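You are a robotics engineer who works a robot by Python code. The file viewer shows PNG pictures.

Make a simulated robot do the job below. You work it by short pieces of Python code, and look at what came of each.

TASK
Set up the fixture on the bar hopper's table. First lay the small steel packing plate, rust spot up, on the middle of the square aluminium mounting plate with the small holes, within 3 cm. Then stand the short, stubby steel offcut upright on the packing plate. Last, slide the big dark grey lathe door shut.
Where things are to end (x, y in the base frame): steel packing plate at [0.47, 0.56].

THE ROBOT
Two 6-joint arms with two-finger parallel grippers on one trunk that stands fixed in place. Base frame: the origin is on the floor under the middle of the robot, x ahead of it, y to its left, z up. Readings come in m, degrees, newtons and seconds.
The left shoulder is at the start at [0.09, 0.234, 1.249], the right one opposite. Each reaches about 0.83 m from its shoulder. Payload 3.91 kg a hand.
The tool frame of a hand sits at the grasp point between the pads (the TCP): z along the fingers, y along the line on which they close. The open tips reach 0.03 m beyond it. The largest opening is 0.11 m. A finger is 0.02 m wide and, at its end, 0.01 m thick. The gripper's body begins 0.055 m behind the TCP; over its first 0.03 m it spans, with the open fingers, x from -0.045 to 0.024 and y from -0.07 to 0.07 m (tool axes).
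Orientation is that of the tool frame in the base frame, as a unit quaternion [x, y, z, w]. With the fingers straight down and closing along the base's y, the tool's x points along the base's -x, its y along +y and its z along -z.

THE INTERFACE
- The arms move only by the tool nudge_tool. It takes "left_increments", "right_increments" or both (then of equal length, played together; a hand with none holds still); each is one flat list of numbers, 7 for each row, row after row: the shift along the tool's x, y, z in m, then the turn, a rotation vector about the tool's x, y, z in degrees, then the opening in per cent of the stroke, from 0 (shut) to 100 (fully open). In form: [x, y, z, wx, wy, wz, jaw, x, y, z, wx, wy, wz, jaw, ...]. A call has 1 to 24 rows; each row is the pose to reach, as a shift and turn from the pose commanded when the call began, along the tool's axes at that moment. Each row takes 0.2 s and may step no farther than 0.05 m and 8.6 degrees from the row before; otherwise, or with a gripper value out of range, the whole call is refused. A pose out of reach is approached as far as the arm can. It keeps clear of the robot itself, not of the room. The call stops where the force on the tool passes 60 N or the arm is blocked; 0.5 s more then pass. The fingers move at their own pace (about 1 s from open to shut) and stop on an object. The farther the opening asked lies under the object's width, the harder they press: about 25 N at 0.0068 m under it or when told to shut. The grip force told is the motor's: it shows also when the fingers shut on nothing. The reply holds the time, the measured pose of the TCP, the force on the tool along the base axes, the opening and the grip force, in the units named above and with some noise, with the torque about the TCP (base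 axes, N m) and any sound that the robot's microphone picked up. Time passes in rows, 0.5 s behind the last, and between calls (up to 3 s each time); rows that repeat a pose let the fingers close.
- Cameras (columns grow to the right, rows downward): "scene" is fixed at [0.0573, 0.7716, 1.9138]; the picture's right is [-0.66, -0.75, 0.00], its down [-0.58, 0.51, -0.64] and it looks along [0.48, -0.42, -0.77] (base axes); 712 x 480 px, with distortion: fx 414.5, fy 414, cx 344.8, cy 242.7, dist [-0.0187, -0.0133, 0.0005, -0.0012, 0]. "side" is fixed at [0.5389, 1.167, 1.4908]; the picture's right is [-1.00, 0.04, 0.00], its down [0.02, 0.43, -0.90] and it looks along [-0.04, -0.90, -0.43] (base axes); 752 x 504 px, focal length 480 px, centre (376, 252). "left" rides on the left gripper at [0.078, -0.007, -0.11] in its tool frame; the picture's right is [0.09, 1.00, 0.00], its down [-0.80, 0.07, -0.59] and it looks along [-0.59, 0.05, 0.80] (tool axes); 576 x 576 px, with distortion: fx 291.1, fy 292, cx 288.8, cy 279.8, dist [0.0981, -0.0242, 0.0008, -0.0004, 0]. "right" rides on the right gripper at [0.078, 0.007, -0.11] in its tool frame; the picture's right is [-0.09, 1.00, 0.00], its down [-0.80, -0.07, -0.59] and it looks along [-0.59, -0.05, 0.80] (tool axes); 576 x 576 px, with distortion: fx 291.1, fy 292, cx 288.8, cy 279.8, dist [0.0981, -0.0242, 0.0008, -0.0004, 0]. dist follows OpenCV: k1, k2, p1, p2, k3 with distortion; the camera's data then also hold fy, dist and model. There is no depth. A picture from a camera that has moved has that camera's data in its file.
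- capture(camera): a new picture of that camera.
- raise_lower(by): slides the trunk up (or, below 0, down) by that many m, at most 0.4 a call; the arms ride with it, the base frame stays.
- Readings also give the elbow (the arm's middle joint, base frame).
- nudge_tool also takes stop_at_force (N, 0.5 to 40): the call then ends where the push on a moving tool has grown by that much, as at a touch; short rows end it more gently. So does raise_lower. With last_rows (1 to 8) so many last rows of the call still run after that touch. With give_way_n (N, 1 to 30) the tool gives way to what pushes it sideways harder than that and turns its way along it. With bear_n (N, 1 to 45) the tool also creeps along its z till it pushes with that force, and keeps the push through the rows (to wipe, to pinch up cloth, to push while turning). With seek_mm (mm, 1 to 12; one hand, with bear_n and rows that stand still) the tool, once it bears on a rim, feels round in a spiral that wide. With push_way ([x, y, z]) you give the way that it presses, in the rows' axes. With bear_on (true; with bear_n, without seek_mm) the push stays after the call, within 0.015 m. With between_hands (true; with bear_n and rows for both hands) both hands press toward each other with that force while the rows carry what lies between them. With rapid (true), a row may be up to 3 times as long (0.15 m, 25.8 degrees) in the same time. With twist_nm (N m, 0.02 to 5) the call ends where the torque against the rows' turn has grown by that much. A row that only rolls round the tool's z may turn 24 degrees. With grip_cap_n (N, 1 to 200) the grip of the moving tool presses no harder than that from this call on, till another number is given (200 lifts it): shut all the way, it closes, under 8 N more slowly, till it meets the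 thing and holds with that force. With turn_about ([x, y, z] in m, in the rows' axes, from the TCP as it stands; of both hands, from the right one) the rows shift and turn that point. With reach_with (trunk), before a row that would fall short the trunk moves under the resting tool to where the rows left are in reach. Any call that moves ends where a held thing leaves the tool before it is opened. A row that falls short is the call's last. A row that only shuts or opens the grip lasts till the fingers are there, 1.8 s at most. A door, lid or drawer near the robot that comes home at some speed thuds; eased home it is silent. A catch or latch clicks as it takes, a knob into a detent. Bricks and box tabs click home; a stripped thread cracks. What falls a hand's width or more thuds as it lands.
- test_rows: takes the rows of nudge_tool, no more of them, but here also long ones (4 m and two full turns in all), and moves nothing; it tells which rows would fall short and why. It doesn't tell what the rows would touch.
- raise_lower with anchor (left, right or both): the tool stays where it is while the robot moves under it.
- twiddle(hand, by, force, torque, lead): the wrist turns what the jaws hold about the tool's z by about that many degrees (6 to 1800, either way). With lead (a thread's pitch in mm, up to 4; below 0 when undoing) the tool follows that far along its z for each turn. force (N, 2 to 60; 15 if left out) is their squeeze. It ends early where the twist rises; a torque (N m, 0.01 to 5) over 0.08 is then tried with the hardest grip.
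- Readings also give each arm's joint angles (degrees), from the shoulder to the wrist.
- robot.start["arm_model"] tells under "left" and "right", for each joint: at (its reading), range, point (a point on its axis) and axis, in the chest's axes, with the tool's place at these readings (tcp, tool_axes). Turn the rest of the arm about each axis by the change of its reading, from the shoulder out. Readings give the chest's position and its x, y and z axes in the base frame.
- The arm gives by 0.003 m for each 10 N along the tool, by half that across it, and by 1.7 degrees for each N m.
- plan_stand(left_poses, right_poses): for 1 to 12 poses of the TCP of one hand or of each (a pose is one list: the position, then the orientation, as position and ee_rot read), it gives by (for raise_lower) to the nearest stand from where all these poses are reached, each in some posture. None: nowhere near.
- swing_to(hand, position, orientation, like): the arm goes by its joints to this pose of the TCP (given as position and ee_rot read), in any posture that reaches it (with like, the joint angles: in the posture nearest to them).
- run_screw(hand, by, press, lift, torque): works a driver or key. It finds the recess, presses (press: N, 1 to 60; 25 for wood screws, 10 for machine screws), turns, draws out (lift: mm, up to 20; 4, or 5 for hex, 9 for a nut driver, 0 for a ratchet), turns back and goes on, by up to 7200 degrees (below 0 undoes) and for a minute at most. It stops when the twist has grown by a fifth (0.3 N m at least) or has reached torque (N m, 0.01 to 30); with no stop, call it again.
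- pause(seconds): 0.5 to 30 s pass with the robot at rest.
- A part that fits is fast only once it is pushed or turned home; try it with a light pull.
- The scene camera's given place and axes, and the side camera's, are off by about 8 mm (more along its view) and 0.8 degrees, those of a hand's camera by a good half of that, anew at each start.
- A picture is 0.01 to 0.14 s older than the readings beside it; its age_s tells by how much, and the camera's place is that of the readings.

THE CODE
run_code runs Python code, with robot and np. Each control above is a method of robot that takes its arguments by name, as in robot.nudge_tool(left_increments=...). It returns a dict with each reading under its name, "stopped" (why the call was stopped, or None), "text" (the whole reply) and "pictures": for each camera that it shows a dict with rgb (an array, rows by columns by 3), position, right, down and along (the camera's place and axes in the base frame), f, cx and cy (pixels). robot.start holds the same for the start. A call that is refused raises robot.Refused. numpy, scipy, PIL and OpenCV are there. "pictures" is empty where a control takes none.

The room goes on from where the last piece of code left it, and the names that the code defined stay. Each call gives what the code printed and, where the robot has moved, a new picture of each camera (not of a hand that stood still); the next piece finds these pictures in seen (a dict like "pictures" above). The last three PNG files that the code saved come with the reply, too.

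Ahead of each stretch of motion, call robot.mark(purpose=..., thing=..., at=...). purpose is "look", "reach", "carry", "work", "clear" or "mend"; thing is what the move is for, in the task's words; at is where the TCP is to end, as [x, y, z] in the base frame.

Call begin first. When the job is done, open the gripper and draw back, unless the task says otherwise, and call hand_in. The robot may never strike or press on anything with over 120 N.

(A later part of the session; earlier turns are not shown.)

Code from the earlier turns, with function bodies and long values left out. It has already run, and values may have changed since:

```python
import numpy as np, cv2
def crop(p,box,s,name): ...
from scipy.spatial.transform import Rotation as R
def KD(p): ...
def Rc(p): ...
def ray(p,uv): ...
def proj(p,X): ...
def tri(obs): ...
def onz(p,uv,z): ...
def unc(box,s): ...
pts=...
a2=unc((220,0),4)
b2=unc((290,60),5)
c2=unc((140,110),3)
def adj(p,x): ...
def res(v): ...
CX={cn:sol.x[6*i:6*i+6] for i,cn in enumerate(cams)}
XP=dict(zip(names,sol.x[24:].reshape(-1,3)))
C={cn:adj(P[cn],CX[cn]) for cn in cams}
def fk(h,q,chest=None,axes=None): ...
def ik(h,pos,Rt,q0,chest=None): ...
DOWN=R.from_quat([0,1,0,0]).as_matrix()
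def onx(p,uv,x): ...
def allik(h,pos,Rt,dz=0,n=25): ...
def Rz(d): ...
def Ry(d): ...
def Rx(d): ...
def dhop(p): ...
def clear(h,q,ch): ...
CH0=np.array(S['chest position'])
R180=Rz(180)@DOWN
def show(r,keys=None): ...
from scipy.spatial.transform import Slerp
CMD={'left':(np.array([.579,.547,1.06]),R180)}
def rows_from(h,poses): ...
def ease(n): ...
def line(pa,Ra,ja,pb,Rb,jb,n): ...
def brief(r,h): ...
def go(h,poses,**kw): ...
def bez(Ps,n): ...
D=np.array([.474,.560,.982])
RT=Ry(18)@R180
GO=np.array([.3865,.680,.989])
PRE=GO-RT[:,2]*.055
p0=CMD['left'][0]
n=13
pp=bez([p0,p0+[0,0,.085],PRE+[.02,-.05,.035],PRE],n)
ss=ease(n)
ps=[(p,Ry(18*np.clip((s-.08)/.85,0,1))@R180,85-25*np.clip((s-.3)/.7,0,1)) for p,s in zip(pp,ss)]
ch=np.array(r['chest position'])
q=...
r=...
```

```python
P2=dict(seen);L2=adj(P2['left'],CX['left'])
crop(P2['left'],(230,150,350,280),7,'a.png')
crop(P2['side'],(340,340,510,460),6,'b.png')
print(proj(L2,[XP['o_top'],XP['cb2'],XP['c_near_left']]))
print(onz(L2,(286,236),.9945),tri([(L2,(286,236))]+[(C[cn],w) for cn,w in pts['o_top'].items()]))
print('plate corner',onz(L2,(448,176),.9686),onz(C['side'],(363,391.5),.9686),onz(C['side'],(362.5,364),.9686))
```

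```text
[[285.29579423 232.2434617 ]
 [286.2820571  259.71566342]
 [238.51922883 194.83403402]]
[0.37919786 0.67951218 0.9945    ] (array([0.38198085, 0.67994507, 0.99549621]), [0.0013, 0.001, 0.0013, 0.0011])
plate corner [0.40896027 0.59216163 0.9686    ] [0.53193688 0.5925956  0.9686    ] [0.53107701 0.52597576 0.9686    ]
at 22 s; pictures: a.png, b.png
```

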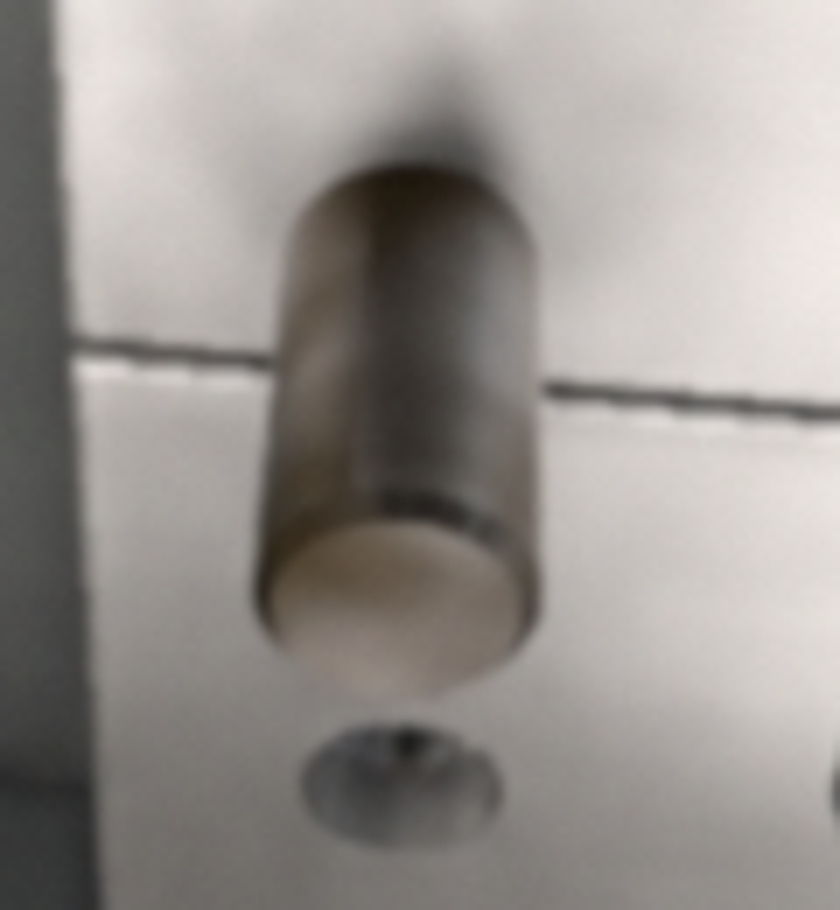

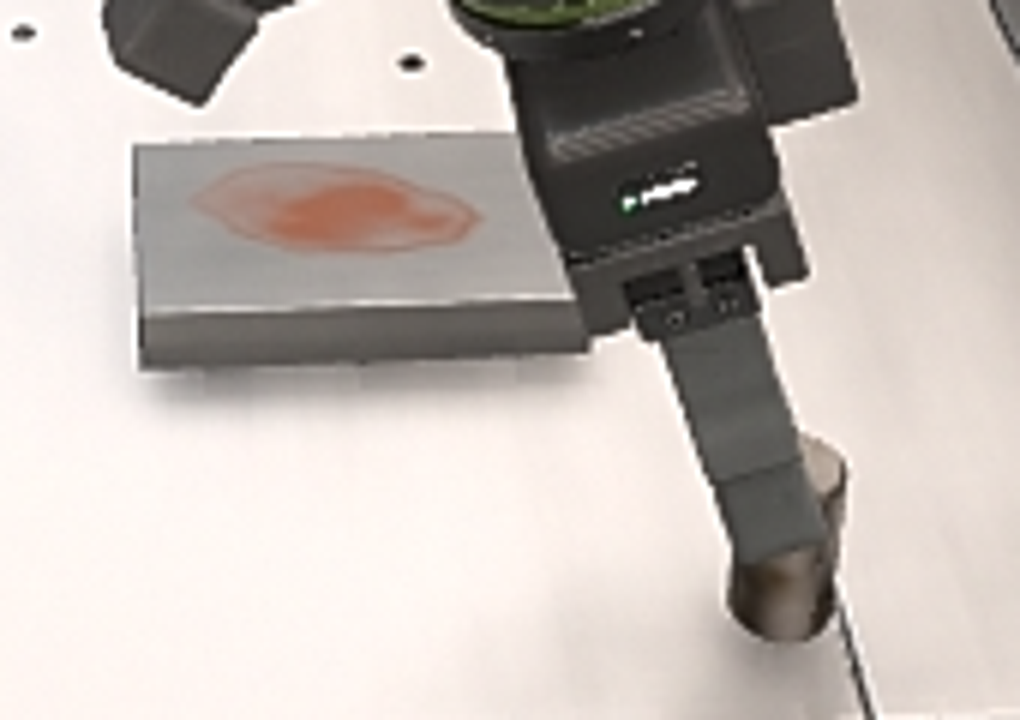

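```python
GO=np.array([.3852,.6797,.989])
ps=line(*CMD['left'],60,GO,RT,42,6)
r=go('left',ps+[(GO,RT,0)])
```

```text
clock: 24.0
left_position: [0.387, 0.6805, 0.9889]
left_ee_rot: [0.987, 0.0, -0.159, 0.001]
left_ft_force: [0.2, 0.4, 0.0]
left_moment: [0.02, -0.01, 0.0]
left_grip_width: 0.0247
left_grasp_force: 24.2
left_joint angles: [23.5, 53.1, 0.0, 38.9, -140.5, 94.8, -33.5]
left_elbow: [0.2148, 0.5058, 1.2345]
left joints allow a turn about the tool's z of: [130.0, -200.0]
chest position: [0.0054, 0.0046, 1.4168]
at 24 s; pictures: scene, left, side
```

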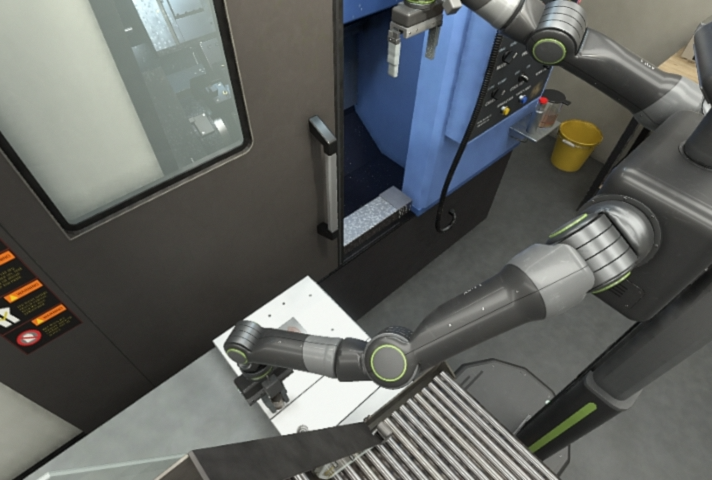

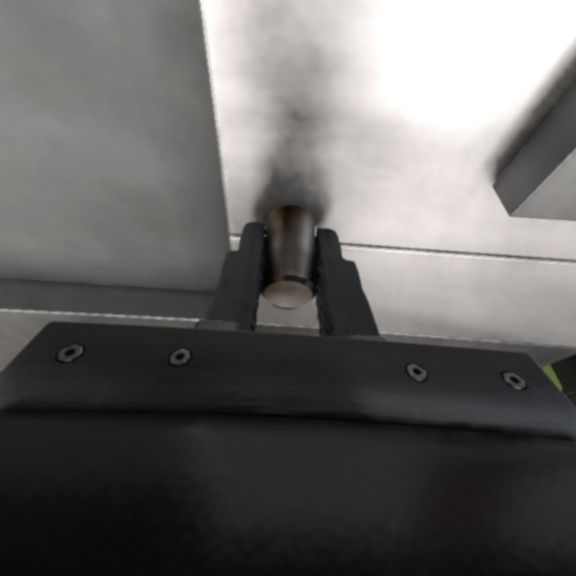

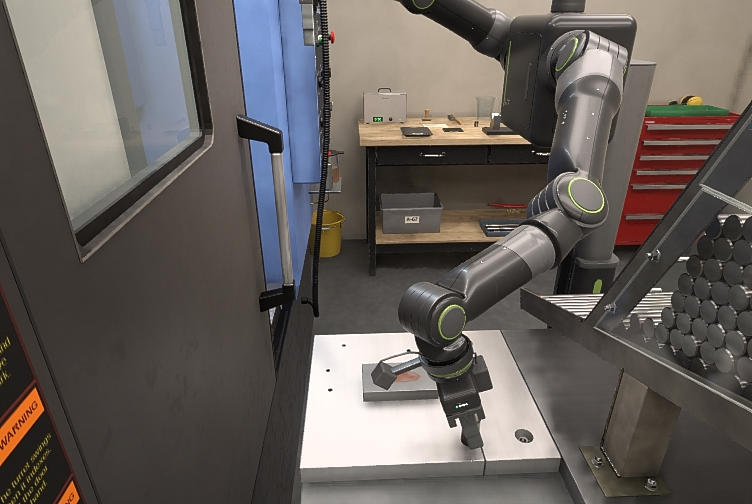

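```python
DO=np.array([.476,.559,1.009])
pp=bez([GO,GO+[0,0,.07],DO+[0,0,.055],DO+[0,0,.008]],14)
ch=np.array(r['chest position']);q=r['left_joint angles'];ok=True
for p in pp:
    q,e=ik('left',p-[.003,.002,-.002],RT,q,ch);cl=clear('left',q,ch);print(p.round(3),q.round(0),round(e,4),cl);ok&=e<1e-3 and cl[1]>.04 and q[5]<113
if ok:
    robot.mark(purpose="carry",thing="steel offcut",at=DO.tolist())
    r=go('left',[(p,RT,0) for p in pp])
    if r['stopped'] is None and r['left_grip_width']>.02:
        r=go('left',[(DO+[0,0,dz],RT,0) for dz in (.005,.003,.0015,0,-.001,-.002,-.003,-.004)],stop_at_force=3)
```

```text
[0.385 0.68  0.992] [  23.   53.    0.   40. -140.   95.  -33.] 0.0 ('fore', np.float64(0.058))
[0.386 0.679 1.   ] [  22.   54.    0.   42. -139.   97.  -32.] 0.0 ('fore', np.float64(0.057))
[0.389 0.675 1.011] [  22.   55.    0.   45. -138.   99.  -30.] 0.0 ('fore', np.float64(0.057))
[0.394 0.667 1.023] [  21.   55.    0.   48. -137.  101.  -28.] 0.0 ('el', np.float64(0.059))
[0.404 0.655 1.034] [  22.   55.    0.   52. -137.  104.  -26.] 0.0 ('el', np.float64(0.06))
[0.416 0.638 1.042] [  22.   54.    0.   55. -137.  106.  -23.] 0.0 ('el', np.float64(0.062))
[0.431 0.619 1.047] [  24.   52.    0.   57. -139.  109.  -21.] 0.0 ('el', np.float64(0.067))
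[0.445 0.6   1.048] [  25.   50.    0.   58. -140.  110.  -19.] 0.0 ('el', np.float64(0.074))
[0.457 0.584 1.045] [  27.   48.    0.   58. -142.  111.  -18.] 0.0 ('el', np.float64(0.082))
[0.467 0.571 1.039] [  28.   46.    0.   58. -144.  111.  -17.] 0.0 ('el', np.float64(0.09))
[0.473 0.564 1.031] [  29.   45.    0.   57. -145.  110.  -17.] 0.0 ('el', np.float64(0.09))
[0.475 0.56  1.024] [  29.   44.    0.   55. -146.  109.  -17.] 0.0 ('el', np.float64(0.09))
[0.476 0.559 1.019] [  29.   43.    0.   55. -147.  109.  -17.] 0.0 ('el', np.float64(0.09))
[0.476 0.559 1.017] [  29.   43.    0.   54. -147.  108.  -17.] 0.0 ('el', np.float64(0.09))
clock: 27.1
left_position: [0.4767, 0.5601, 1.0156]
left_ee_rot: [0.987, 0.0, -0.159, 0.001]
left_ft_force: [0.4, -0.5, -1.5]
left_moment: [0.0, 0.0, 0.02]
left_grip_width: 0.0247
left_grasp_force: 25.2
left_joint angles: [29.0, 43.2, 0.0, 54.8, -146.6, 108.7, -17.4]
left_elbow: [0.2552, 0.4624, 1.2086]
left joints allow a turn about the tool's z of: [150.0, -190.0]
chest position: [0.0066, 0.0027, 1.4157]
clock: 29.1
left_position: [0.4752, 0.5605, 1.0094]
left_ee_rot: [0.987, 0.0, -0.159, 0.001]
left_ft_force: [-0.5, 0.9, -1.3]
left_moment: [-0.03, 0.01, 0.02]
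left_grip_width: 0.0247
left_grasp_force: 25.4
left_joint angles: [29.1, 42.6, 0.0, 53.4, -147.3, 107.4, -17.9]
left_elbow: [0.256, 0.4572, 1.2088]
left joints allow a turn about the tool's z of: [150.0, -190.0]
chest position: [0.0064, 0.0027, 1.4157]
stopped in row 7 (left hand): the force on the tool changed by as much as was asked; the commanded pose now lies on the row's line, as far along as the tool got
at 29 s; pictures: scene, left, side
```

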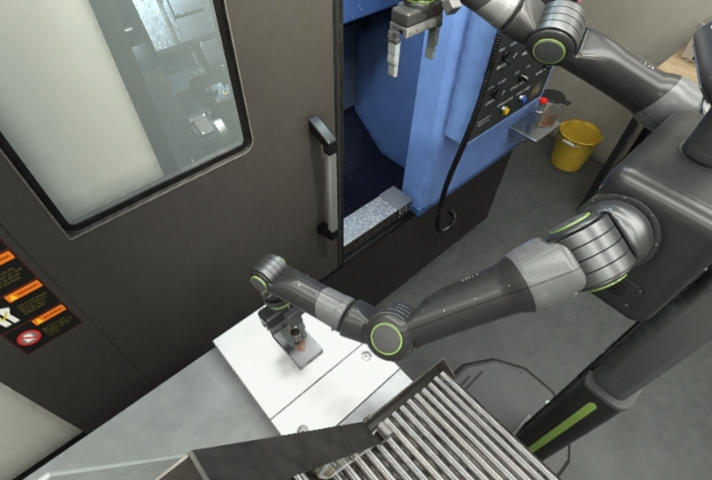

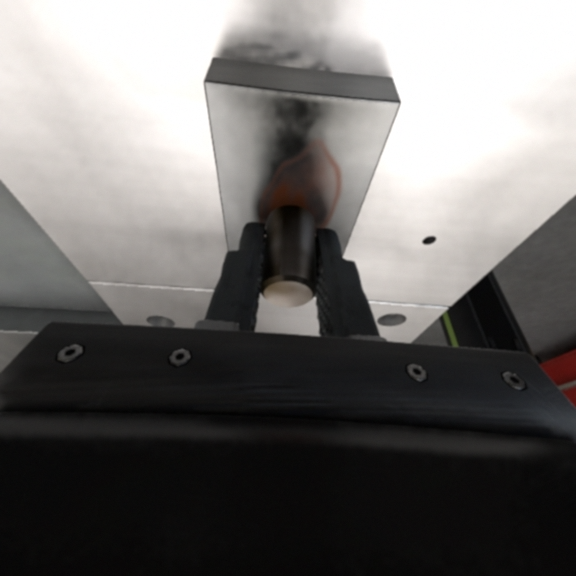

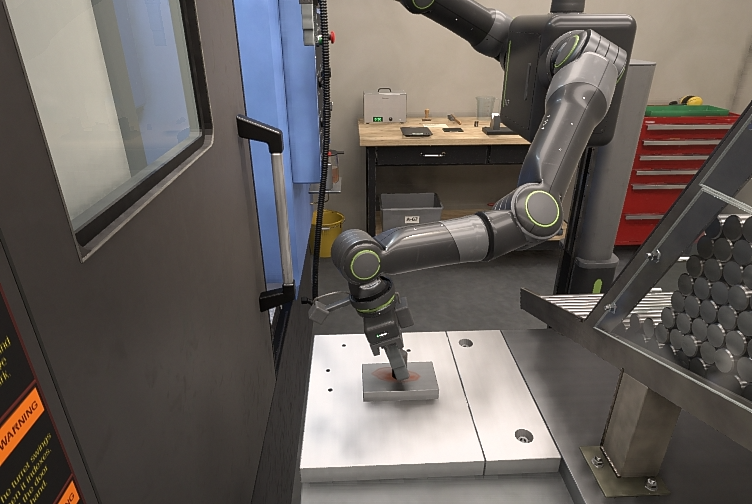

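```python
rl=r
P3=dict(seen)
RR=robot.capture(camera='right')['pictures']['right'];R3=adj(RR,CX['right'])
crop(RR,(0,110,300,350),4,'a.png')
crop(RR,(290,110,520,350),5,'b.png')
crop(P3['scene'],(290,0,590,290),4,'c.png')
```

```text
at 29 s; pictures: a.png, b.png, c.png
```

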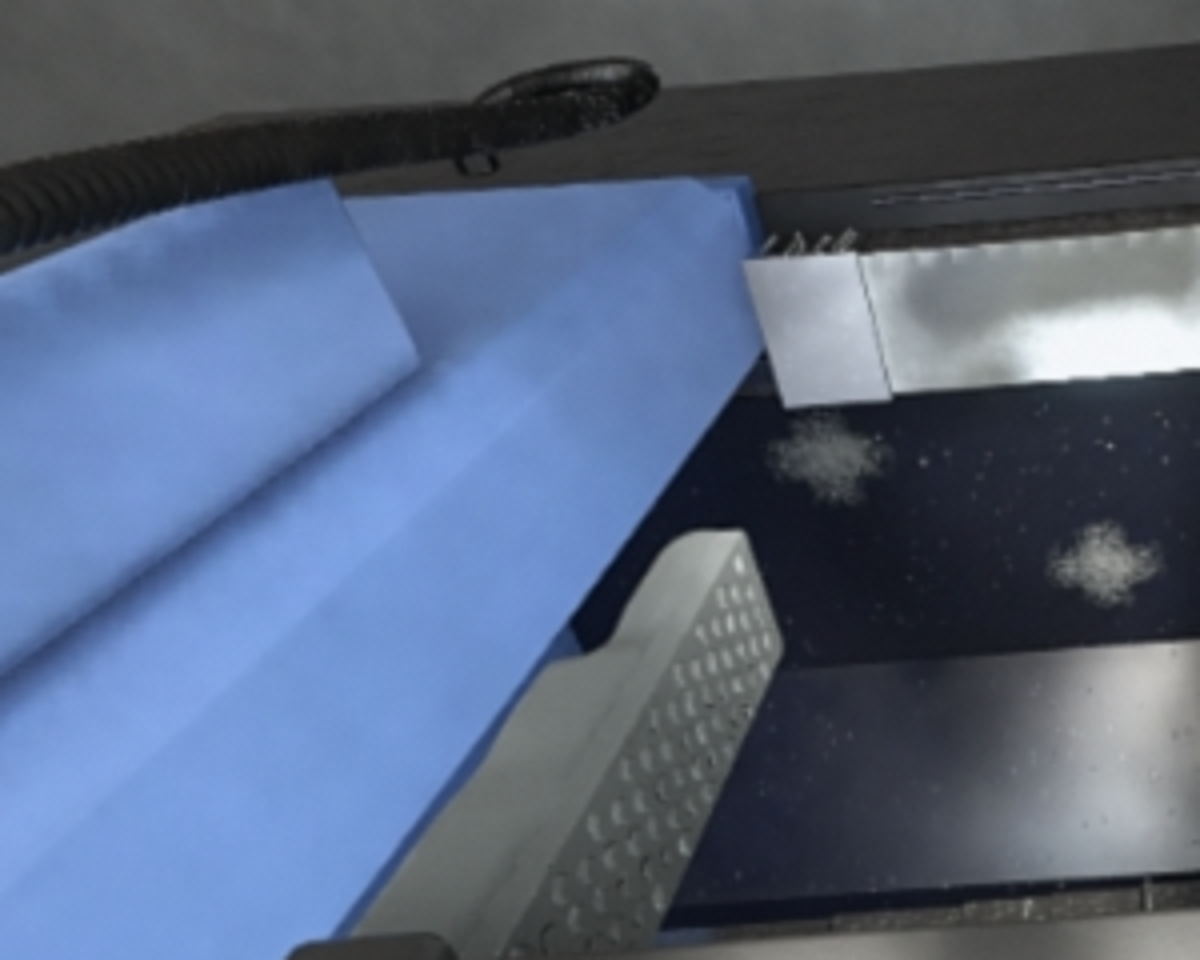

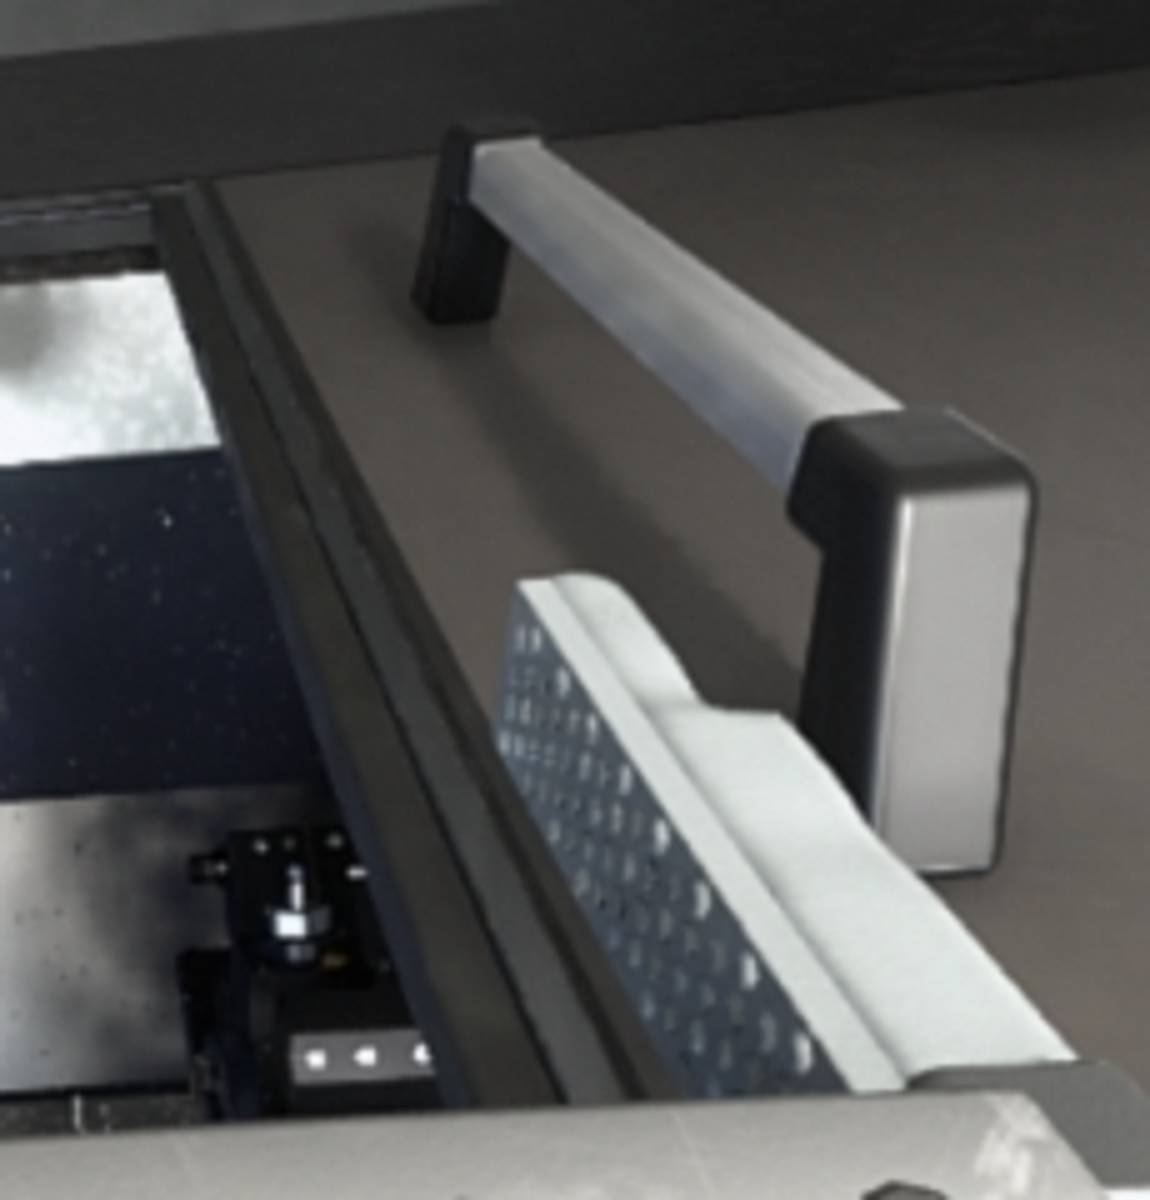

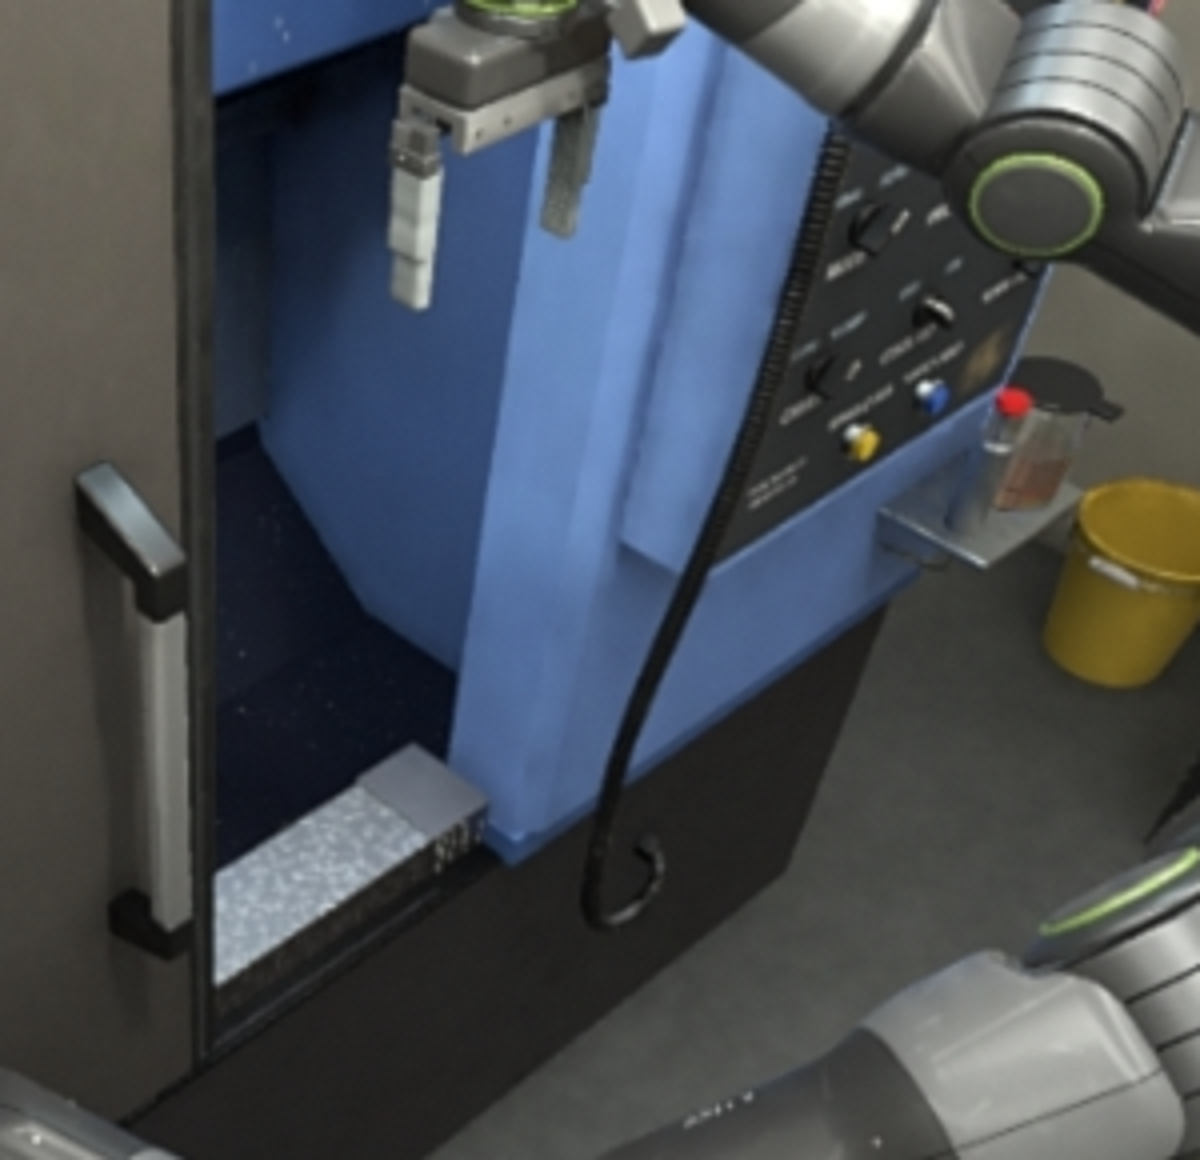

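```python
a5=unc((0,110),4);b5=unc((290,110),5);c5=unc((290,0),4)
print('jamb foot',tri([(R3,a5(749,177)),(C['scene'],c5(510,866)),(C['right'],c2(90,184))]))
print('panel in',tri([(R3,a5(421,362)),(C['scene'],c5(620,540)),(C['side'],a2(291,733))]))
print('panel out',tri([(R3,a5(331,180)),(C['scene'],c5(690,583)),(C['side'],a2(402,733))]))
print('door bot',tri([(R3,b5(213,182)),(C['scene'],b2(243,1040)),(C['right'],c2(600,157))]))
print('handle top base',tri([(R3,b5(993,870)),(C['scene'],c5(78,478)),(C['side'],a2(68,462))]))
for z,uvs in((.9785,[(475,148),(540,140),(468,198)]),(1.266,[(812,425),(903,408),(787,497)])):
    print([onz(R3,b5(*u),z).round(4) for u in uvs])
print('edge',[onx(R3,b5(*u),.75).round(3) for u in[(213,182),(690,1090),(186,184),(640,1095)]])
print('edge scene',[onx(C['scene'],c5(*u),.75).round(3) for u in[(170,10),(192,1060),(186,10),(212,10)]])
ch=np.array(rl['chest position']);print(rl['right_joint angles'],rl['right_position'])
# tool pointing +x, camera up/down
for roll in (0,180):
 for pitch in (0,20,35,50):
  for z in (1.2,):
    Rt=Ry(-(90-pitch))@DOWN@Rz(roll)
    print('roll',roll,'pitch',pitch,allik('right',(.677,.263,z),Rt,.17,14))
```

```text
jamb foot (array([ 0.74354336, -0.24960056,  0.62657224]), [0.0022, 0.0006, 0.0017])
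panel in (array([ 0.73000896, -0.2936274 ,  1.02877325]), [0.001, 0.0002, 0.0011])
panel out (array([ 0.6468618 , -0.28980889,  1.03055405]), [0.0015, 0.0027, 0.0035])
door bot (array([0.7506062 , 0.18868722, 0.64881942]), [0.001, 0.0024, 0.0014])
handle top base (array([0.74781443, 0.27300675, 1.33531965]), [0.0013, 0.0022, 0.002])
[array([0.6756, 0.2483, 0.9785]), array([0.6755, 0.2719, 0.9785]), array([0.6927, 0.2479, 0.9785])]
[array([0.6755, 0.2484, 1.266 ]), array([0.6737, 0.2664, 1.266 ]), array([0.6919, 0.2471, 1.266 ])]
edge [array([0.75 , 0.188, 0.656]), array([0.75 , 0.191, 1.392]), array([0.75 , 0.173, 0.654]), array([0.75 , 0.182, 1.392])]
edge scene [array([0.75 , 0.195, 1.575]), array([0.75 , 0.189, 0.667]), array([0.75 , 0.185, 1.572]), array([0.75 , 0.167, 1.568])]
[115.8, -6.9, 0.0, 8.5, 25.1, -115.3, 32.1] [0.6226, 0.0737, 1.4782]
roll 0 pitch 0 []
roll 0 pitch 20 []
roll 0 pitch 35 []
roll 0 pitch 50 []
roll 180 pitch 0 []
roll 180 pitch 20 []
roll 180 pitch 35 []
roll 180 pitch 50 []
at 29 s; pictures: none, as the robot has not moved
```

```python
for pitch in (0,15,30,45):
  for z in (1.15,1.22):
    Rt=Ry(-(90-pitch))@R180
    print('L pitch',pitch,z,Rt[:,2].round(2),Rt[:,0].round(2))
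    for y in (.261,-.19):
        print('   ',y,allik('left',(.677,y,z),Rt,.17,10))
for dz in (.1,.05,0):
  for pitch in (0,15,30):
    Rt=Ry(-(90-pitch))@DOWN
    print('R',dz,pitch,allik('right',(.677,.261,1.22),Rt,dz,8))
```

```text
L pitch 0 1.15 [ 1.  0. -0.] [ 0. -0.  1.]
    0.261 [([17.0, 8.0, 0.0, 90.0, -6.0, -17.0, -166.0], [0.2, 0.28, 1.09])]
    -0.19 []
L pitch 0 1.22 [ 1.  0. -0.] [ 0. -0.  1.]
    0.261 [([20.0, 10.0, 0.0, 99.0, -3.0, -29.0, -167.0], [0.22, 0.29, 1.1])]
    -0.19 []
L pitch 15 1.15 [ 0.97  0.   -0.26] [ 0.26 -0.    0.97]
    0.261 [([20.0, 10.0, 0.0, 95.0, 2.0, -40.0, -171.0], [0.22, 0.29, 1.1])]
    -0.19 []
L pitch 15 1.22 [ 0.97  0.   -0.26] [ 0.26 -0.    0.97]
    0.261 [([25.0, 12.0, 0.0, 103.0, 3.0, -52.0, -170.0], [0.25, 0.3, 1.11])]
    -0.19 []
L pitch 30 1.15 [ 0.87  0.   -0.5 ] [ 0.5  -0.    0.87]
    0.261 [([25.0, 11.0, 0.0, 96.0, 5.0, -61.0, -172.0], [0.25, 0.29, 1.11])]
    -0.19 []
L pitch 30 1.22 [ 0.87  0.   -0.5 ] [ 0.5  -0.    0.87]
    0.261 [([31.0, 14.0, 0.0, 102.0, 7.0, -72.0, -170.0], [0.29, 0.31, 1.14])]
    -0.19 []
L pitch 45 1.15 [ 0.71  0.   -0.71] [ 0.71 -0.    0.71]
    0.261 [([32.0, 13.0, 0.0, 92.0, 9.0, -79.0, -172.0], [0.29, 0.3, 1.14])]
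    -0.19 []
L pitch 45 1.22 [ 0.71  0.   -0.71] [ 0.71 -0.    0.71]
    0.261 [([39.0, 16.0, 0.0, 97.0, 12.0, -89.0, -170.0], [0.32, 0.31, 1.17])]
    -0.19 []
R 0.1 0 []
R 0.1 15 []
R 0.1 30 []
R 0.05 0 []
R 0.05 15 []
R 0.05 30 []
R 0 0 []
R 0 15 []
R 0 30 []
at 29 s; pictures: none, as the robot has not moved
```

```python
def trial(h,Rt,z,dz,g,ys=np.linspace(.261,-.2,6)):
    ch=CH0+[0,0,dz];q=g;qs=[];em=0
    for y in ys:
        q,e=ik(h,np.array([.684,y,z])-Rt[:,2]*.008,Rt,q,ch);qs.append(q);em=max(em,e)
    return np.array(qs),em
for dz in (.17,.05,-.05):
 for yaw in (-20,-35,-50):
  for pitch in (10,35):
    Rt=Rz(yaw)@Ry(-(90-pitch))@DOWN
    qs,e=trial('left',Rt,1.225,dz,[25,12,0,100,3,-52,10])
    print('L',dz,yaw,pitch,round(e,3),qs[0].round(0),qs[-1].round(0))
    Rt=Rz(-yaw)@Ry(-(90-pitch))@DOWN
    qs,e=trial('right',Rt,1.225,dz,[80,-15,0,20,20,-40,20])
    print('   R',dz,-yaw,pitch,round(e,3),qs[0].round(0),qs[-1].round(0))
```

```text
L 0.17 -20 10 0.08 [ 23.  23.   0.  98.  41. -41. -13.] [ 51. -23.   0.  53.  10. -25. -18.]
   R 0.17 20 10 0.175 [ 80. -23.   0.   2. -15.   4.  24.] [ 61.  20.   0.   2. -52.  66.  61.]
L 0.17 -20 35 0.057 [ 34.  25.   0.  97.  35. -74.  -5.] [ 68. -23.   0.  44.  -4. -59.  10.]
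   R 0.17 20 35 0.161 [ 92. -23.   0.   2.  10. -37.  13.] [ 81.  20.   0.   2.  53. -70. -47.]
L 0.17 -35 10 0.044 [ 26.  29.   0.  90.  72. -44. -38.] [ 48. -23.   0.  58.  27. -32. -36.]
   R 0.17 35 10 0.064 [ 62. -23.   0.  33.  45. -19. -48.] [ 27.  20.   0.  93.  60. -47. -32.]
L 0.17 -35 35 0.031 [ 36.  29.   0.  90.  54. -73. -21.] [ 61. -23.   0.  53.   5. -60.  -8.]
   R 0.17 35 35 0.141 [ 91. -23.   0.   2.  22. -34.  -7.] [ 78.  23.   0.   2.  67. -77. -68.]
L 0.17 -50 10 0.008 [ 31.  32.   0.  77.  94. -57. -58.] [ 47. -23.   0.  60.  36. -38. -47.]
   R 0.17 50 10 0.028 [ 59. -23.   0.  39.  52. -29. -58.] [ 32.  25.   0.  83.  83. -55. -52.]
L 0.17 -50 35 0.002 [ 40.  32.   0.  80.  69. -78. -39.] [ 58. -23.   0.  57.  13. -61. -23.]
   R 0.17 50 35 0.019 [ 73. -23.   0.  31.  22. -49. -22.] [ 40.  24.   0.  84.  60. -79. -34.]
L 0.05 -20 10 0.072 [ 34.  30.   0. 105.  39. -55.   1.] [ 63. -23.   0.  64.  -1. -49.  -0.]
   R 0.05 20 10 0.091 [ 77. -23.   0.  40.  -0. -39.   8.] [ 37.  19.   0. 107.  28. -61.   0.]
L 0.05 -20 35 0.036 [ 47.  30.   0.  99.  40. -87.   2.] [ 78. -23.   0.  51.  -5. -74.  15.]
   R 0.05 20 35 0.157 [106. -23.   0.   2.   8. -49.  22.] [ 96.  22.   0.   2.  42. -81. -34.]
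L 0.05 -35 10 0.039 [ 36.  36.   0.  97.  67. -53. -19.] [ 58. -23.   0.  68.  13. -48. -16.]
   R 0.05 35 10 0.058 [ 69. -23.   0.  49.  17. -40. -15.] [ 38.  26.   0. 100.  55. -57. -14.]
L 0.05 -35 35 0.013 [ 48.  35.   0.  92.  57. -84. -12.] [ 72. -23.   0.  60.   3. -73.  -0.]
   R 0.05 35 35 0.028 [ 86. -23.   0.  35.   9. -61.   5.] [ 50.  26.   0.  95.  48. -88.  -9.]
L 0.05 -50 10 0.003 [ 40.  38.   0.  85.  90. -60. -40.] [ 56. -23.   0.  70.  24. -50. -27.]
   R 0.05 50 10 0.023 [ 66. -23.   0.  53.  31. -42. -30.] [ 41.  30.   0.  90.  79. -61. -33.]
L 0.05 -50 35 0.0 [ 51.  37.   0.  82.  71. -86. -29.] [ 71. -20.   0.  60.  16. -73. -14.]
   R 0.05 50 35 0.002 [ 80. -23.   0.  44.  16. -63. -11.] [ 52.  29.   0.  86.  63. -88. -23.]
L -0.05 -20 10 0.049 [ 47.  35.   0. 105.  42. -66.   8.] [ 75. -23.   0.  65.  -8. -60.  10.]
   R -0.05 20 10 0.066 [ 89. -23.   0.  42.  -6. -52.  19.] [ 49.  24.   0. 108.  31. -72.   7.]
L -0.05 -20 35 0.006 [ 61.  34.   0.  95.  44. -96.   5.] [ 88. -23.   0.  53.  -8. -81.  20.]
   R -0.05 20 35 0.14 [116. -23.   0.   2.   5. -55.  29.] [106.  23.   0.   2.  36. -87. -27.]
L -0.05 -35 10 0.019 [ 47.  41.   0.  97.  67. -61.  -9.] [ 69. -23.   0.  71.   4. -58.  -3.]
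   R -0.05 35 10 0.037 [ 79. -23.   0.  53.   7. -50.   0.] [ 49.  31.   0. 101.  55. -65.  -5.]
L -0.05 -35 35 0.0 [ 61.  38.   0.  88.  60. -92.  -8.] [ 84. -20.   0.  58.   5. -79.   6.]
   R -0.05 35 35 0.0 [ 94. -23.   0.  39.   6. -68.  11.] [ 63.  29.   0.  91.  51. -95.  -4.]
L -0.05 -50 10 0.0 [ 50.  42.   0.  85.  89. -65. -30.] [ 68. -20.   0.  71.  22. -57. -16.]
   R -0.05 50 10 0.005 [ 75. -23.   0.  58.  20. -49. -14.] [ 52.  34.   0.  90.  78. -66. -23.]
L -0.05 -50 35 0.0 [ 63.  39.   0.  78.  73. -93. -24.] [ 84. -16.   0.  55.  22. -78.  -8.]
   R -0.05 50 35 0.0 [ 94. -19.   0.  37.  23. -67.  -6.] [ 65.  32.   0.  82.  66. -95. -18.]
at 29 s; pictures: none, as the robot has not moved
```

```python
for yaw in (-50,-55,-60):
  for pitch in (20,27,34):
   for z in (1.215,1.23):
    Rt=Rz(yaw)@Ry(-(90-pitch))@R180
    qs,e=trial('left',Rt,z,.17,[40,32,0,80,-111,78,-39],np.linspace(.261,-.19,5))
    print(yaw,pitch,z,round(e,4),qs[0].round(0),qs[-1].round(1))
```

```text
-50 20 1.215 0.0038 [ 34.  32.   0.  79. -97.  63. -50.] [  48.3  -23.     0.    62.6 -156.3   47.9  -35.4]
-50 20 1.23 0.0037 [ 34.  33.   0.  80. -98.  64. -48.] [  49.3  -23.     0.    64.  -157.3   49.7  -33.6]
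-50 27 1.215 0.0024 [  36.   32.    0.   79. -104.   69.  -44.] [  51.6  -23.     0.    61.5 -162.3   54.5  -29.3]
-50 27 1.23 0.0019 [  37.   33.    0.   80. -104.   70.  -43.] [  52.6  -23.     0.    62.8 -162.9   56.4  -27.8]
-50 34 1.215 0.0054 [  39.   31.    0.   79. -111.   76.  -41.] [  55.8  -22.2    0.    58.3 -164.    60.5  -25.7]
-50 34 1.23 0.0056 [  40.   32.    0.   80. -111.   77.  -39.] [  57.1  -22.     0.    59.3 -164.    62.3  -24.5]
-55 20 1.215 0.0 [ 36.  32.   0.  74. -93.  67. -56.] [  49.4  -21.5    0.    61.1 -150.2   49.9  -40.3]
-55 20 1.23 0.0 [ 37.  33.   0.  75. -93.  68. -54.] [  50.4  -21.5    0.    62.5 -151.2   51.6  -38.4]
-55 27 1.215 0.0 [  38.   32.    0.   75. -100.   73.  -51.] [  52.7  -21.4    0.    59.9 -156.1   56.   -34.4]
-55 27 1.23 0.0 [  39.   33.    0.   76. -100.   73.  -49.] [  53.8  -21.3    0.    61.1 -156.5   57.7  -32.9]
-55 34 1.215 0.0 [  40.   32.    0.   75. -107.   79.  -47.] [  56.7  -21.1    0.    57.2 -160.2   61.8  -30. ]
-55 34 1.23 0.0 [  41.   32.    0.   76. -107.   80.  -45.] [  57.9  -21.     0.    58.2 -160.2   63.5  -28.7]
-60 20 1.215 0.0 [ 38.  33.   0.  69. -89.  72. -61.] [  51.4  -19.4    0.    58.1 -142.7   52.   -45.8]
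-60 20 1.23 0.0 [ 39.  33.   0.  70. -89.  73. -59.] [  52.4  -19.3    0.    59.6 -143.7   53.6  -43.8]
-60 27 1.215 0.0 [ 40.  32.   0.  70. -97.  77. -56.] [  54.6  -19.4    0.    57.  -149.1   57.6  -39.9]
-60 27 1.23 0.0 [ 41.  33.   0.  71. -97.  77. -54.] [  55.7  -19.3    0.    58.3 -149.6   59.2  -38.2]
-60 34 1.215 0.0 [  42.   32.    0.   71. -104.   82.  -52.] [  58.5  -19.3    0.    54.4 -153.8   62.8  -35.4]
-60 34 1.23 0.0 [  43.   33.    0.   72. -103.   83.  -51.] [  59.6  -19.1    0.    55.5 -153.9   64.4  -34. ]
at 29 s; pictures: none, as the robot has not moved
```

```python
RH=Rz(-57)@Ry(-65)@R180
BAR=np.array([.684,.261,1.212]);GH=BAR-RH[:,2]*.005;PH=GH-RH[:,2]*.07
CMD['left']=(np.array([.476,.559,1.009]),RT)
p0=CMD['left'][0];n=23
pp=bez([p0,p0-RT[:,2]*.13,PH-RH[:,2]*.10,PH],n)
tt=np.arange(1,n+1)/n;u=np.clip((tt-.15)/.85,0,1);u=u*u*(3-2*u)
sl=Slerp([0,1],R.from_matrix([RT,RH]))
ps=[(p,sl(s).as_matrix(),54) for p,s in zip(pp,u)]
q=rl['left_joint angles'];ch=np.array(rl['chest position']);prev=RT
for p,Rm,j in ps:
    q,e=ik('left',p,Rm,q,ch);print(p.round(3),q.round(0),round(e,4),clear('left',q,ch),'cam',(p+Rm@[.1,0,-.13]).round(2),round(np.degrees(R.from_matrix(prev.T@Rm).magnitude()),1));prev=Rm
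test=ps[1::2]+[ps[-1],(GH,RH,54)]+[(GH+[0,-d,0],RH,54) for d in (.1,.2,.3,.4,.43,.45,.47)]
print(robot.test_rows(left_increments=rows_from('left',test))['text'])
```

```text
[0.477 0.559 1.011] [  30.   43.    0.   51. -148.  106.  -19.] 0.0 ('el', np.float64(0.094)) cam [0.61 0.56 1.1 ] 0.0
[0.479 0.559 1.017] [  31.   43.    0.   52. -148.  107.  -19.] 0.0 ('el', np.float64(0.096)) cam [0.61 0.56 1.11] 0.0
[0.482 0.558 1.026] [  31.   43.    0.   52. -148.  109.  -18.] 0.0 ('el', np.float64(0.099)) cam [0.62 0.56 1.12] 0.0
[0.486 0.556 1.039] [  32.   44.    0.   53. -147.  110.  -18.] 0.0 ('el', np.float64(0.103)) cam [0.62 0.56 1.13] 0.2
[0.492 0.552 1.055] [  32.   44.    0.   56. -145.  112.  -17.] 0.0 ('el', np.float64(0.106)) cam [0.63 0.55 1.15] 1.5
[0.499 0.546 1.073] [  32.   45.    0.   59. -143.  113.  -17.] 0.0 ('el', np.float64(0.108)) cam [0.63 0.54 1.17] 2.8
[0.508 0.537 1.093] [  33.   47.    0.   63. -139.  114.  -16.] 0.0 ('el', np.float64(0.105)) cam [0.63 0.53 1.2 ] 3.9
[0.518 0.526 1.114] [  33.   48.    0.   67. -134.  114.  -16.] 0.0 ('el', np.float64(0.102)) cam [0.63 0.52 1.23] 4.9
[0.528 0.512 1.136] [  33.   49.    0.   70. -129.  113.  -15.] 0.0 ('el', np.float64(0.1)) cam [0.63 0.51 1.26] 5.7
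[0.54  0.495 1.158] [  33.   50.    0.   74. -124.  111.  -15.] 0.0 ('el', np.float64(0.099)) cam [0.64 0.49 1.29] 6.4
[0.552 0.477 1.179] [  34.   51.    0.   77. -119.  109.  -15.] 0.0 ('el', np.float64(0.099)) cam [0.63 0.48 1.32] 6.9
[0.564 0.457 1.198] [  34.   51.    0.   80. -114.  106.  -15.] 0.0 ('el', np.float64(0.099)) cam [0.63 0.46 1.35] 7.3
[0.577 0.437 1.214] [  35.   52.    0.   82. -110.  102.  -17.] 0.0 ('el', np.float64(0.101)) cam [0.63 0.44 1.37] 7.4
[0.588 0.416 1.228] [  35.   51.    0.   83. -107.   97.  -19.] 0.0 ('el', np.float64(0.102)) cam [0.63 0.43 1.39] 7.5
[0.6   0.397 1.238] [  35.   50.    0.   84. -104.   93.  -22.] 0.0 ('el', np.float64(0.104)) cam [0.62 0.42 1.4 ] 7.4
[0.61  0.379 1.245] [  35.   49.    0.   84. -101.   88.  -26.] 0.0 ('el', np.float64(0.107)) cam [0.62 0.41 1.41] 7.1
[0.62  0.363 1.249] [ 35.  48.   0.  84. -98.  84. -30.] 0.0 ('el', np.float64(0.109)) cam [0.62 0.4  1.41] 6.6
[0.628 0.349 1.251] [ 34.  47.   0.  83. -96.  81. -35.] 0.0 ('el', np.float64(0.112)) cam [0.61 0.39 1.41] 6.1
[0.635 0.338 1.25 ] [ 34.  45.   0.  82. -93.  78. -40.] 0.0 ('el', np.float64(0.115)) cam [0.61 0.39 1.4 ] 5.3
[0.64  0.329 1.248] [ 34.  44.   0.  81. -91.  76. -45.] 0.0 ('el', np.float64(0.114)) cam [0.61 0.38 1.4 ] 4.4
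[0.644 0.323 1.246] [ 34.  43.   0.  79. -89.  75. -49.] 0.0 ('el', np.float64(0.113)) cam [0.61 0.38 1.39] 3.3
[0.646 0.319 1.244] [ 34.  42.   0.  78. -88.  74. -52.] 0.0 ('el', np.float64(0.112)) cam [0.61 0.38 1.39] 2.1
[0.647 0.318 1.244] [ 34.  42.   0.  78. -88.  74. -53.] 0.0 ('el', np.float64(0.112)) cam [0.61 0.38 1.39] 0.7
left hand would fall short: row 18, 19, 20 (row 18: the arm would meet the robot's body; short by 0.005 m and 0.0 degrees; the last pose is in reach with the trunk moved by -0.15 m; with reach_with the robot looks for a place from which the rows are in reach)
at 29 s; pictures: scene, side
```

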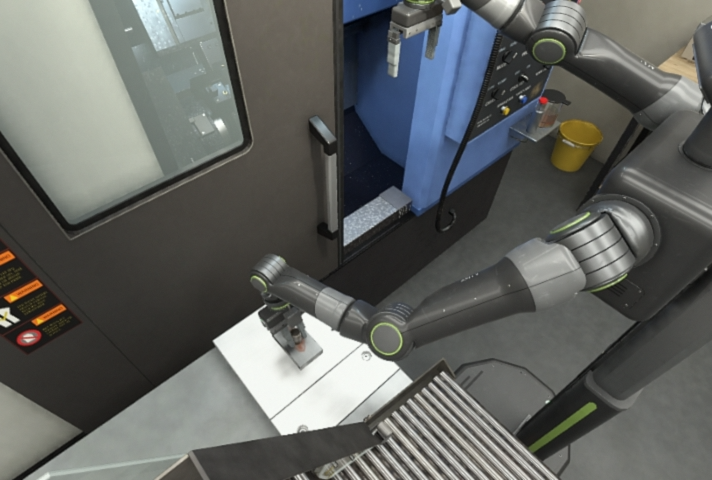

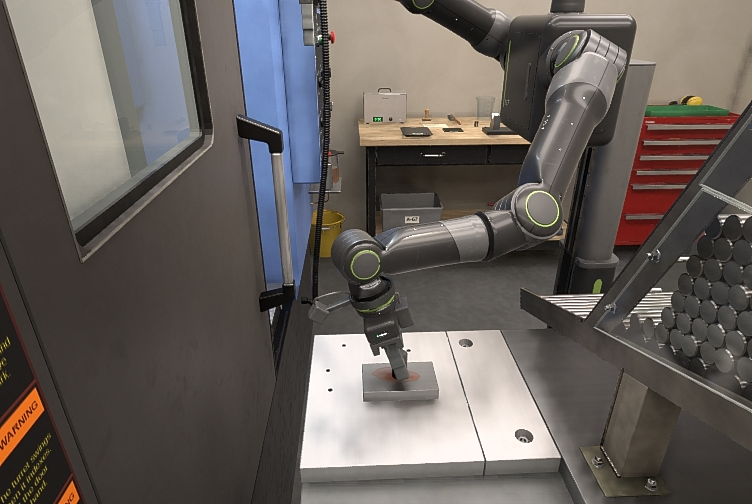

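```python
def plan(yaw,pitch,z,n=23,j=52):
    RH=Rz(yaw)@Ry(-(90-pitch))@R180
    GH=np.array([.684,.261,z])-RH[:,2]*.006;PH=GH-RH[:,2]*.07
    pp=bez([p0,p0+[.015,0,.125],PH-RH[:,2]*.10,PH],n)
    tt=np.arange(1,n+1)/n;u=np.clip((tt-.13)/.87,0,1);u=u*u*(3-2*u)
    sl=Slerp([0,1],R.from_matrix([RT,RH]))
    return RH,GH,PH,[(p,sl(s).as_matrix(),j) for p,s in zip(pp,u)]
for yaw,pitch,z in [(-57,40,1.225),(-62,30,1.225),(-62,40,1.225),(-66,25,1.225),(-66,35,1.225),(-70,30,1.225)]:
    RH,GH,PH,ps=plan(yaw,pitch,z)
    test=ps[2::3]+[ps[-1],(GH,RH,54)]+[(GH+[0,-d,0],RH,54) for d in (.2,.41,.42,.43,.44,.45,.46,.47,.48,.49)]
    print(yaw,pitch,z,'(row 11=.41)',robot.test_rows(left_increments=rows_from('left',test))['text'][:190])
```

```text
-57 40 1.225 (row 11=.41) left hand would fall short: row 3, 17, 18, 19 (row 3: joint 5 at its end (1 is at the shoulder); short by 0.044 m and 6.0 degrees; the last pose is in reach with the trunk moved by -0.05 m; 
-62 30 1.225 (row 11=.41) left hand would fall short: row 18, 19 (row 18: the arm would meet the robot's body; short by 0.004 m and 0.0 degrees; the last pose is in reach with the trunk moved by -0.1 m; with reach_wi
-62 40 1.225 (row 11=.41) left hand would fall short: row 3 (row 3: joint 5 at its end (1 is at the shoulder); short by 0.044 m and 7.0 degrees; another posture of the arm reaches the last pose; with reach_with the r
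-66 25 1.225 (row 11=.41) every row is in reach
-66 35 1.225 (row 11=.41) every row is in reach
-70 30 1.225 (row 11=.41) every row is in reach
at 29 s; pictures: scene, side
```

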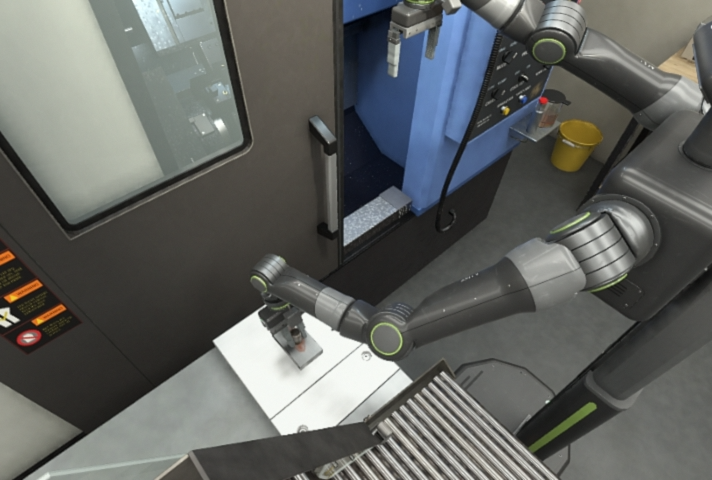

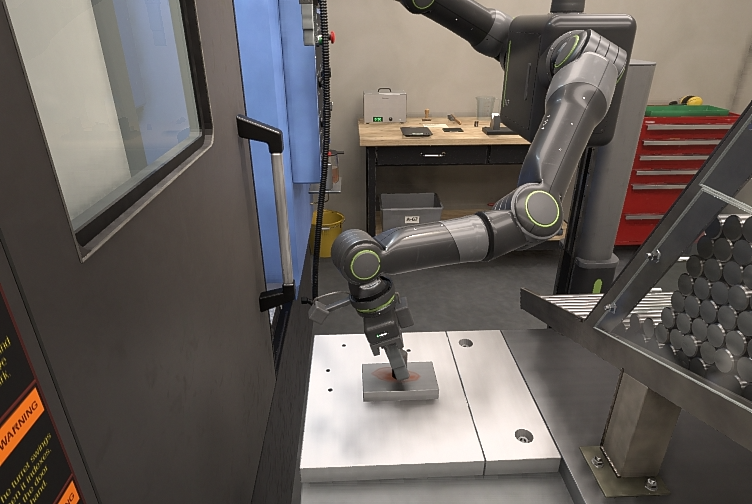

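```python
RH,GH,PH,ps=plan(-63,28,1.222)
n=23;tt=np.arange(1,n+1)/n;u=np.clip((tt-.08)/.92,0,1);u=u*u*(3-2*u)
sl=Slerp([0,1],R.from_matrix([RT,RH]))
ps=[(p[0],sl(s).as_matrix(),52) for p,s in zip(ps,u)]
q=rl['left_joint angles'];q5=[];cl=[];xm=[]
for p,Rm,j in ps:
    q,e=ik('left',p,Rm,q,ch);q5.append(q[5]);cl.append(clear('left',q,ch)[1]);xm.append(max((p+Rm@[x,y,z])[0] for x,y,z in[(.1,0,-.13),(.024,-.07,-.055),(-.045,-.07,-.055),(0,-.04,.03)]))
t=robot.test_rows(left_increments=rows_from('left',ps))['text'];print(t,max(q5),min(cl),max(xm))
if t.startswith('every') and max(q5)<114.5 and min(cl)>.05:
    robot.mark(purpose="clear",thing="steel offcut",at=p0.tolist())
    r=go('left',[(p0,RT,52)])
    if r['left_grip_width']>.05:
        robot.mark(purpose="reach",thing="lathe door handle",at=GH.round(4).tolist())
        r=go('left',ps)
```

```text
every row is in reach 110.9627291404256 0.083 0.7012011692969455
clock: 30.3
left_position: [0.4747, 0.5604, 1.0093]
left_ee_rot: [0.987, 0.0, -0.16, 0.001]
left_ft_force: [0.3, -0.4, 0.2]
left_mean force: [-0.16, -0.09, -0.43]
left_moment: [0.01, 0.03, 0.0]
left_grip_width: 0.0574
left_grasp_force: 0.1
left_joint angles: [29.1, 42.6, 0.0, 53.4, -147.3, 107.4, -18.0]
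left_elbow: [0.256, 0.4572, 1.2088]
left joints allow a turn about the tool's z of: [150.0, -190.0]
chest position: [0.0063, 0.0025, 1.4157]
clock: 35.6
left_position: [0.6532, 0.3206, 1.2566]
left_ee_rot: [0.731, -0.449, 0.438, 0.268]
left_ft_force: [1.2, -0.7, -0.1]
left_moment: [-0.01, -0.01, -0.01]
left_grip_width: 0.0574
left_grasp_force: 0.0
left_joint angles: [39.3, 41.9, 0.0, 73.5, -87.7, 82.0, -55.6]
left_elbow: [0.3037, 0.4458, 1.2416]
left joints allow a turn about the tool's z of: [110.0, -220.0]
chest position: [0.0076, 0.0023, 1.4153]
at 36 s; pictures: scene, left, side
```

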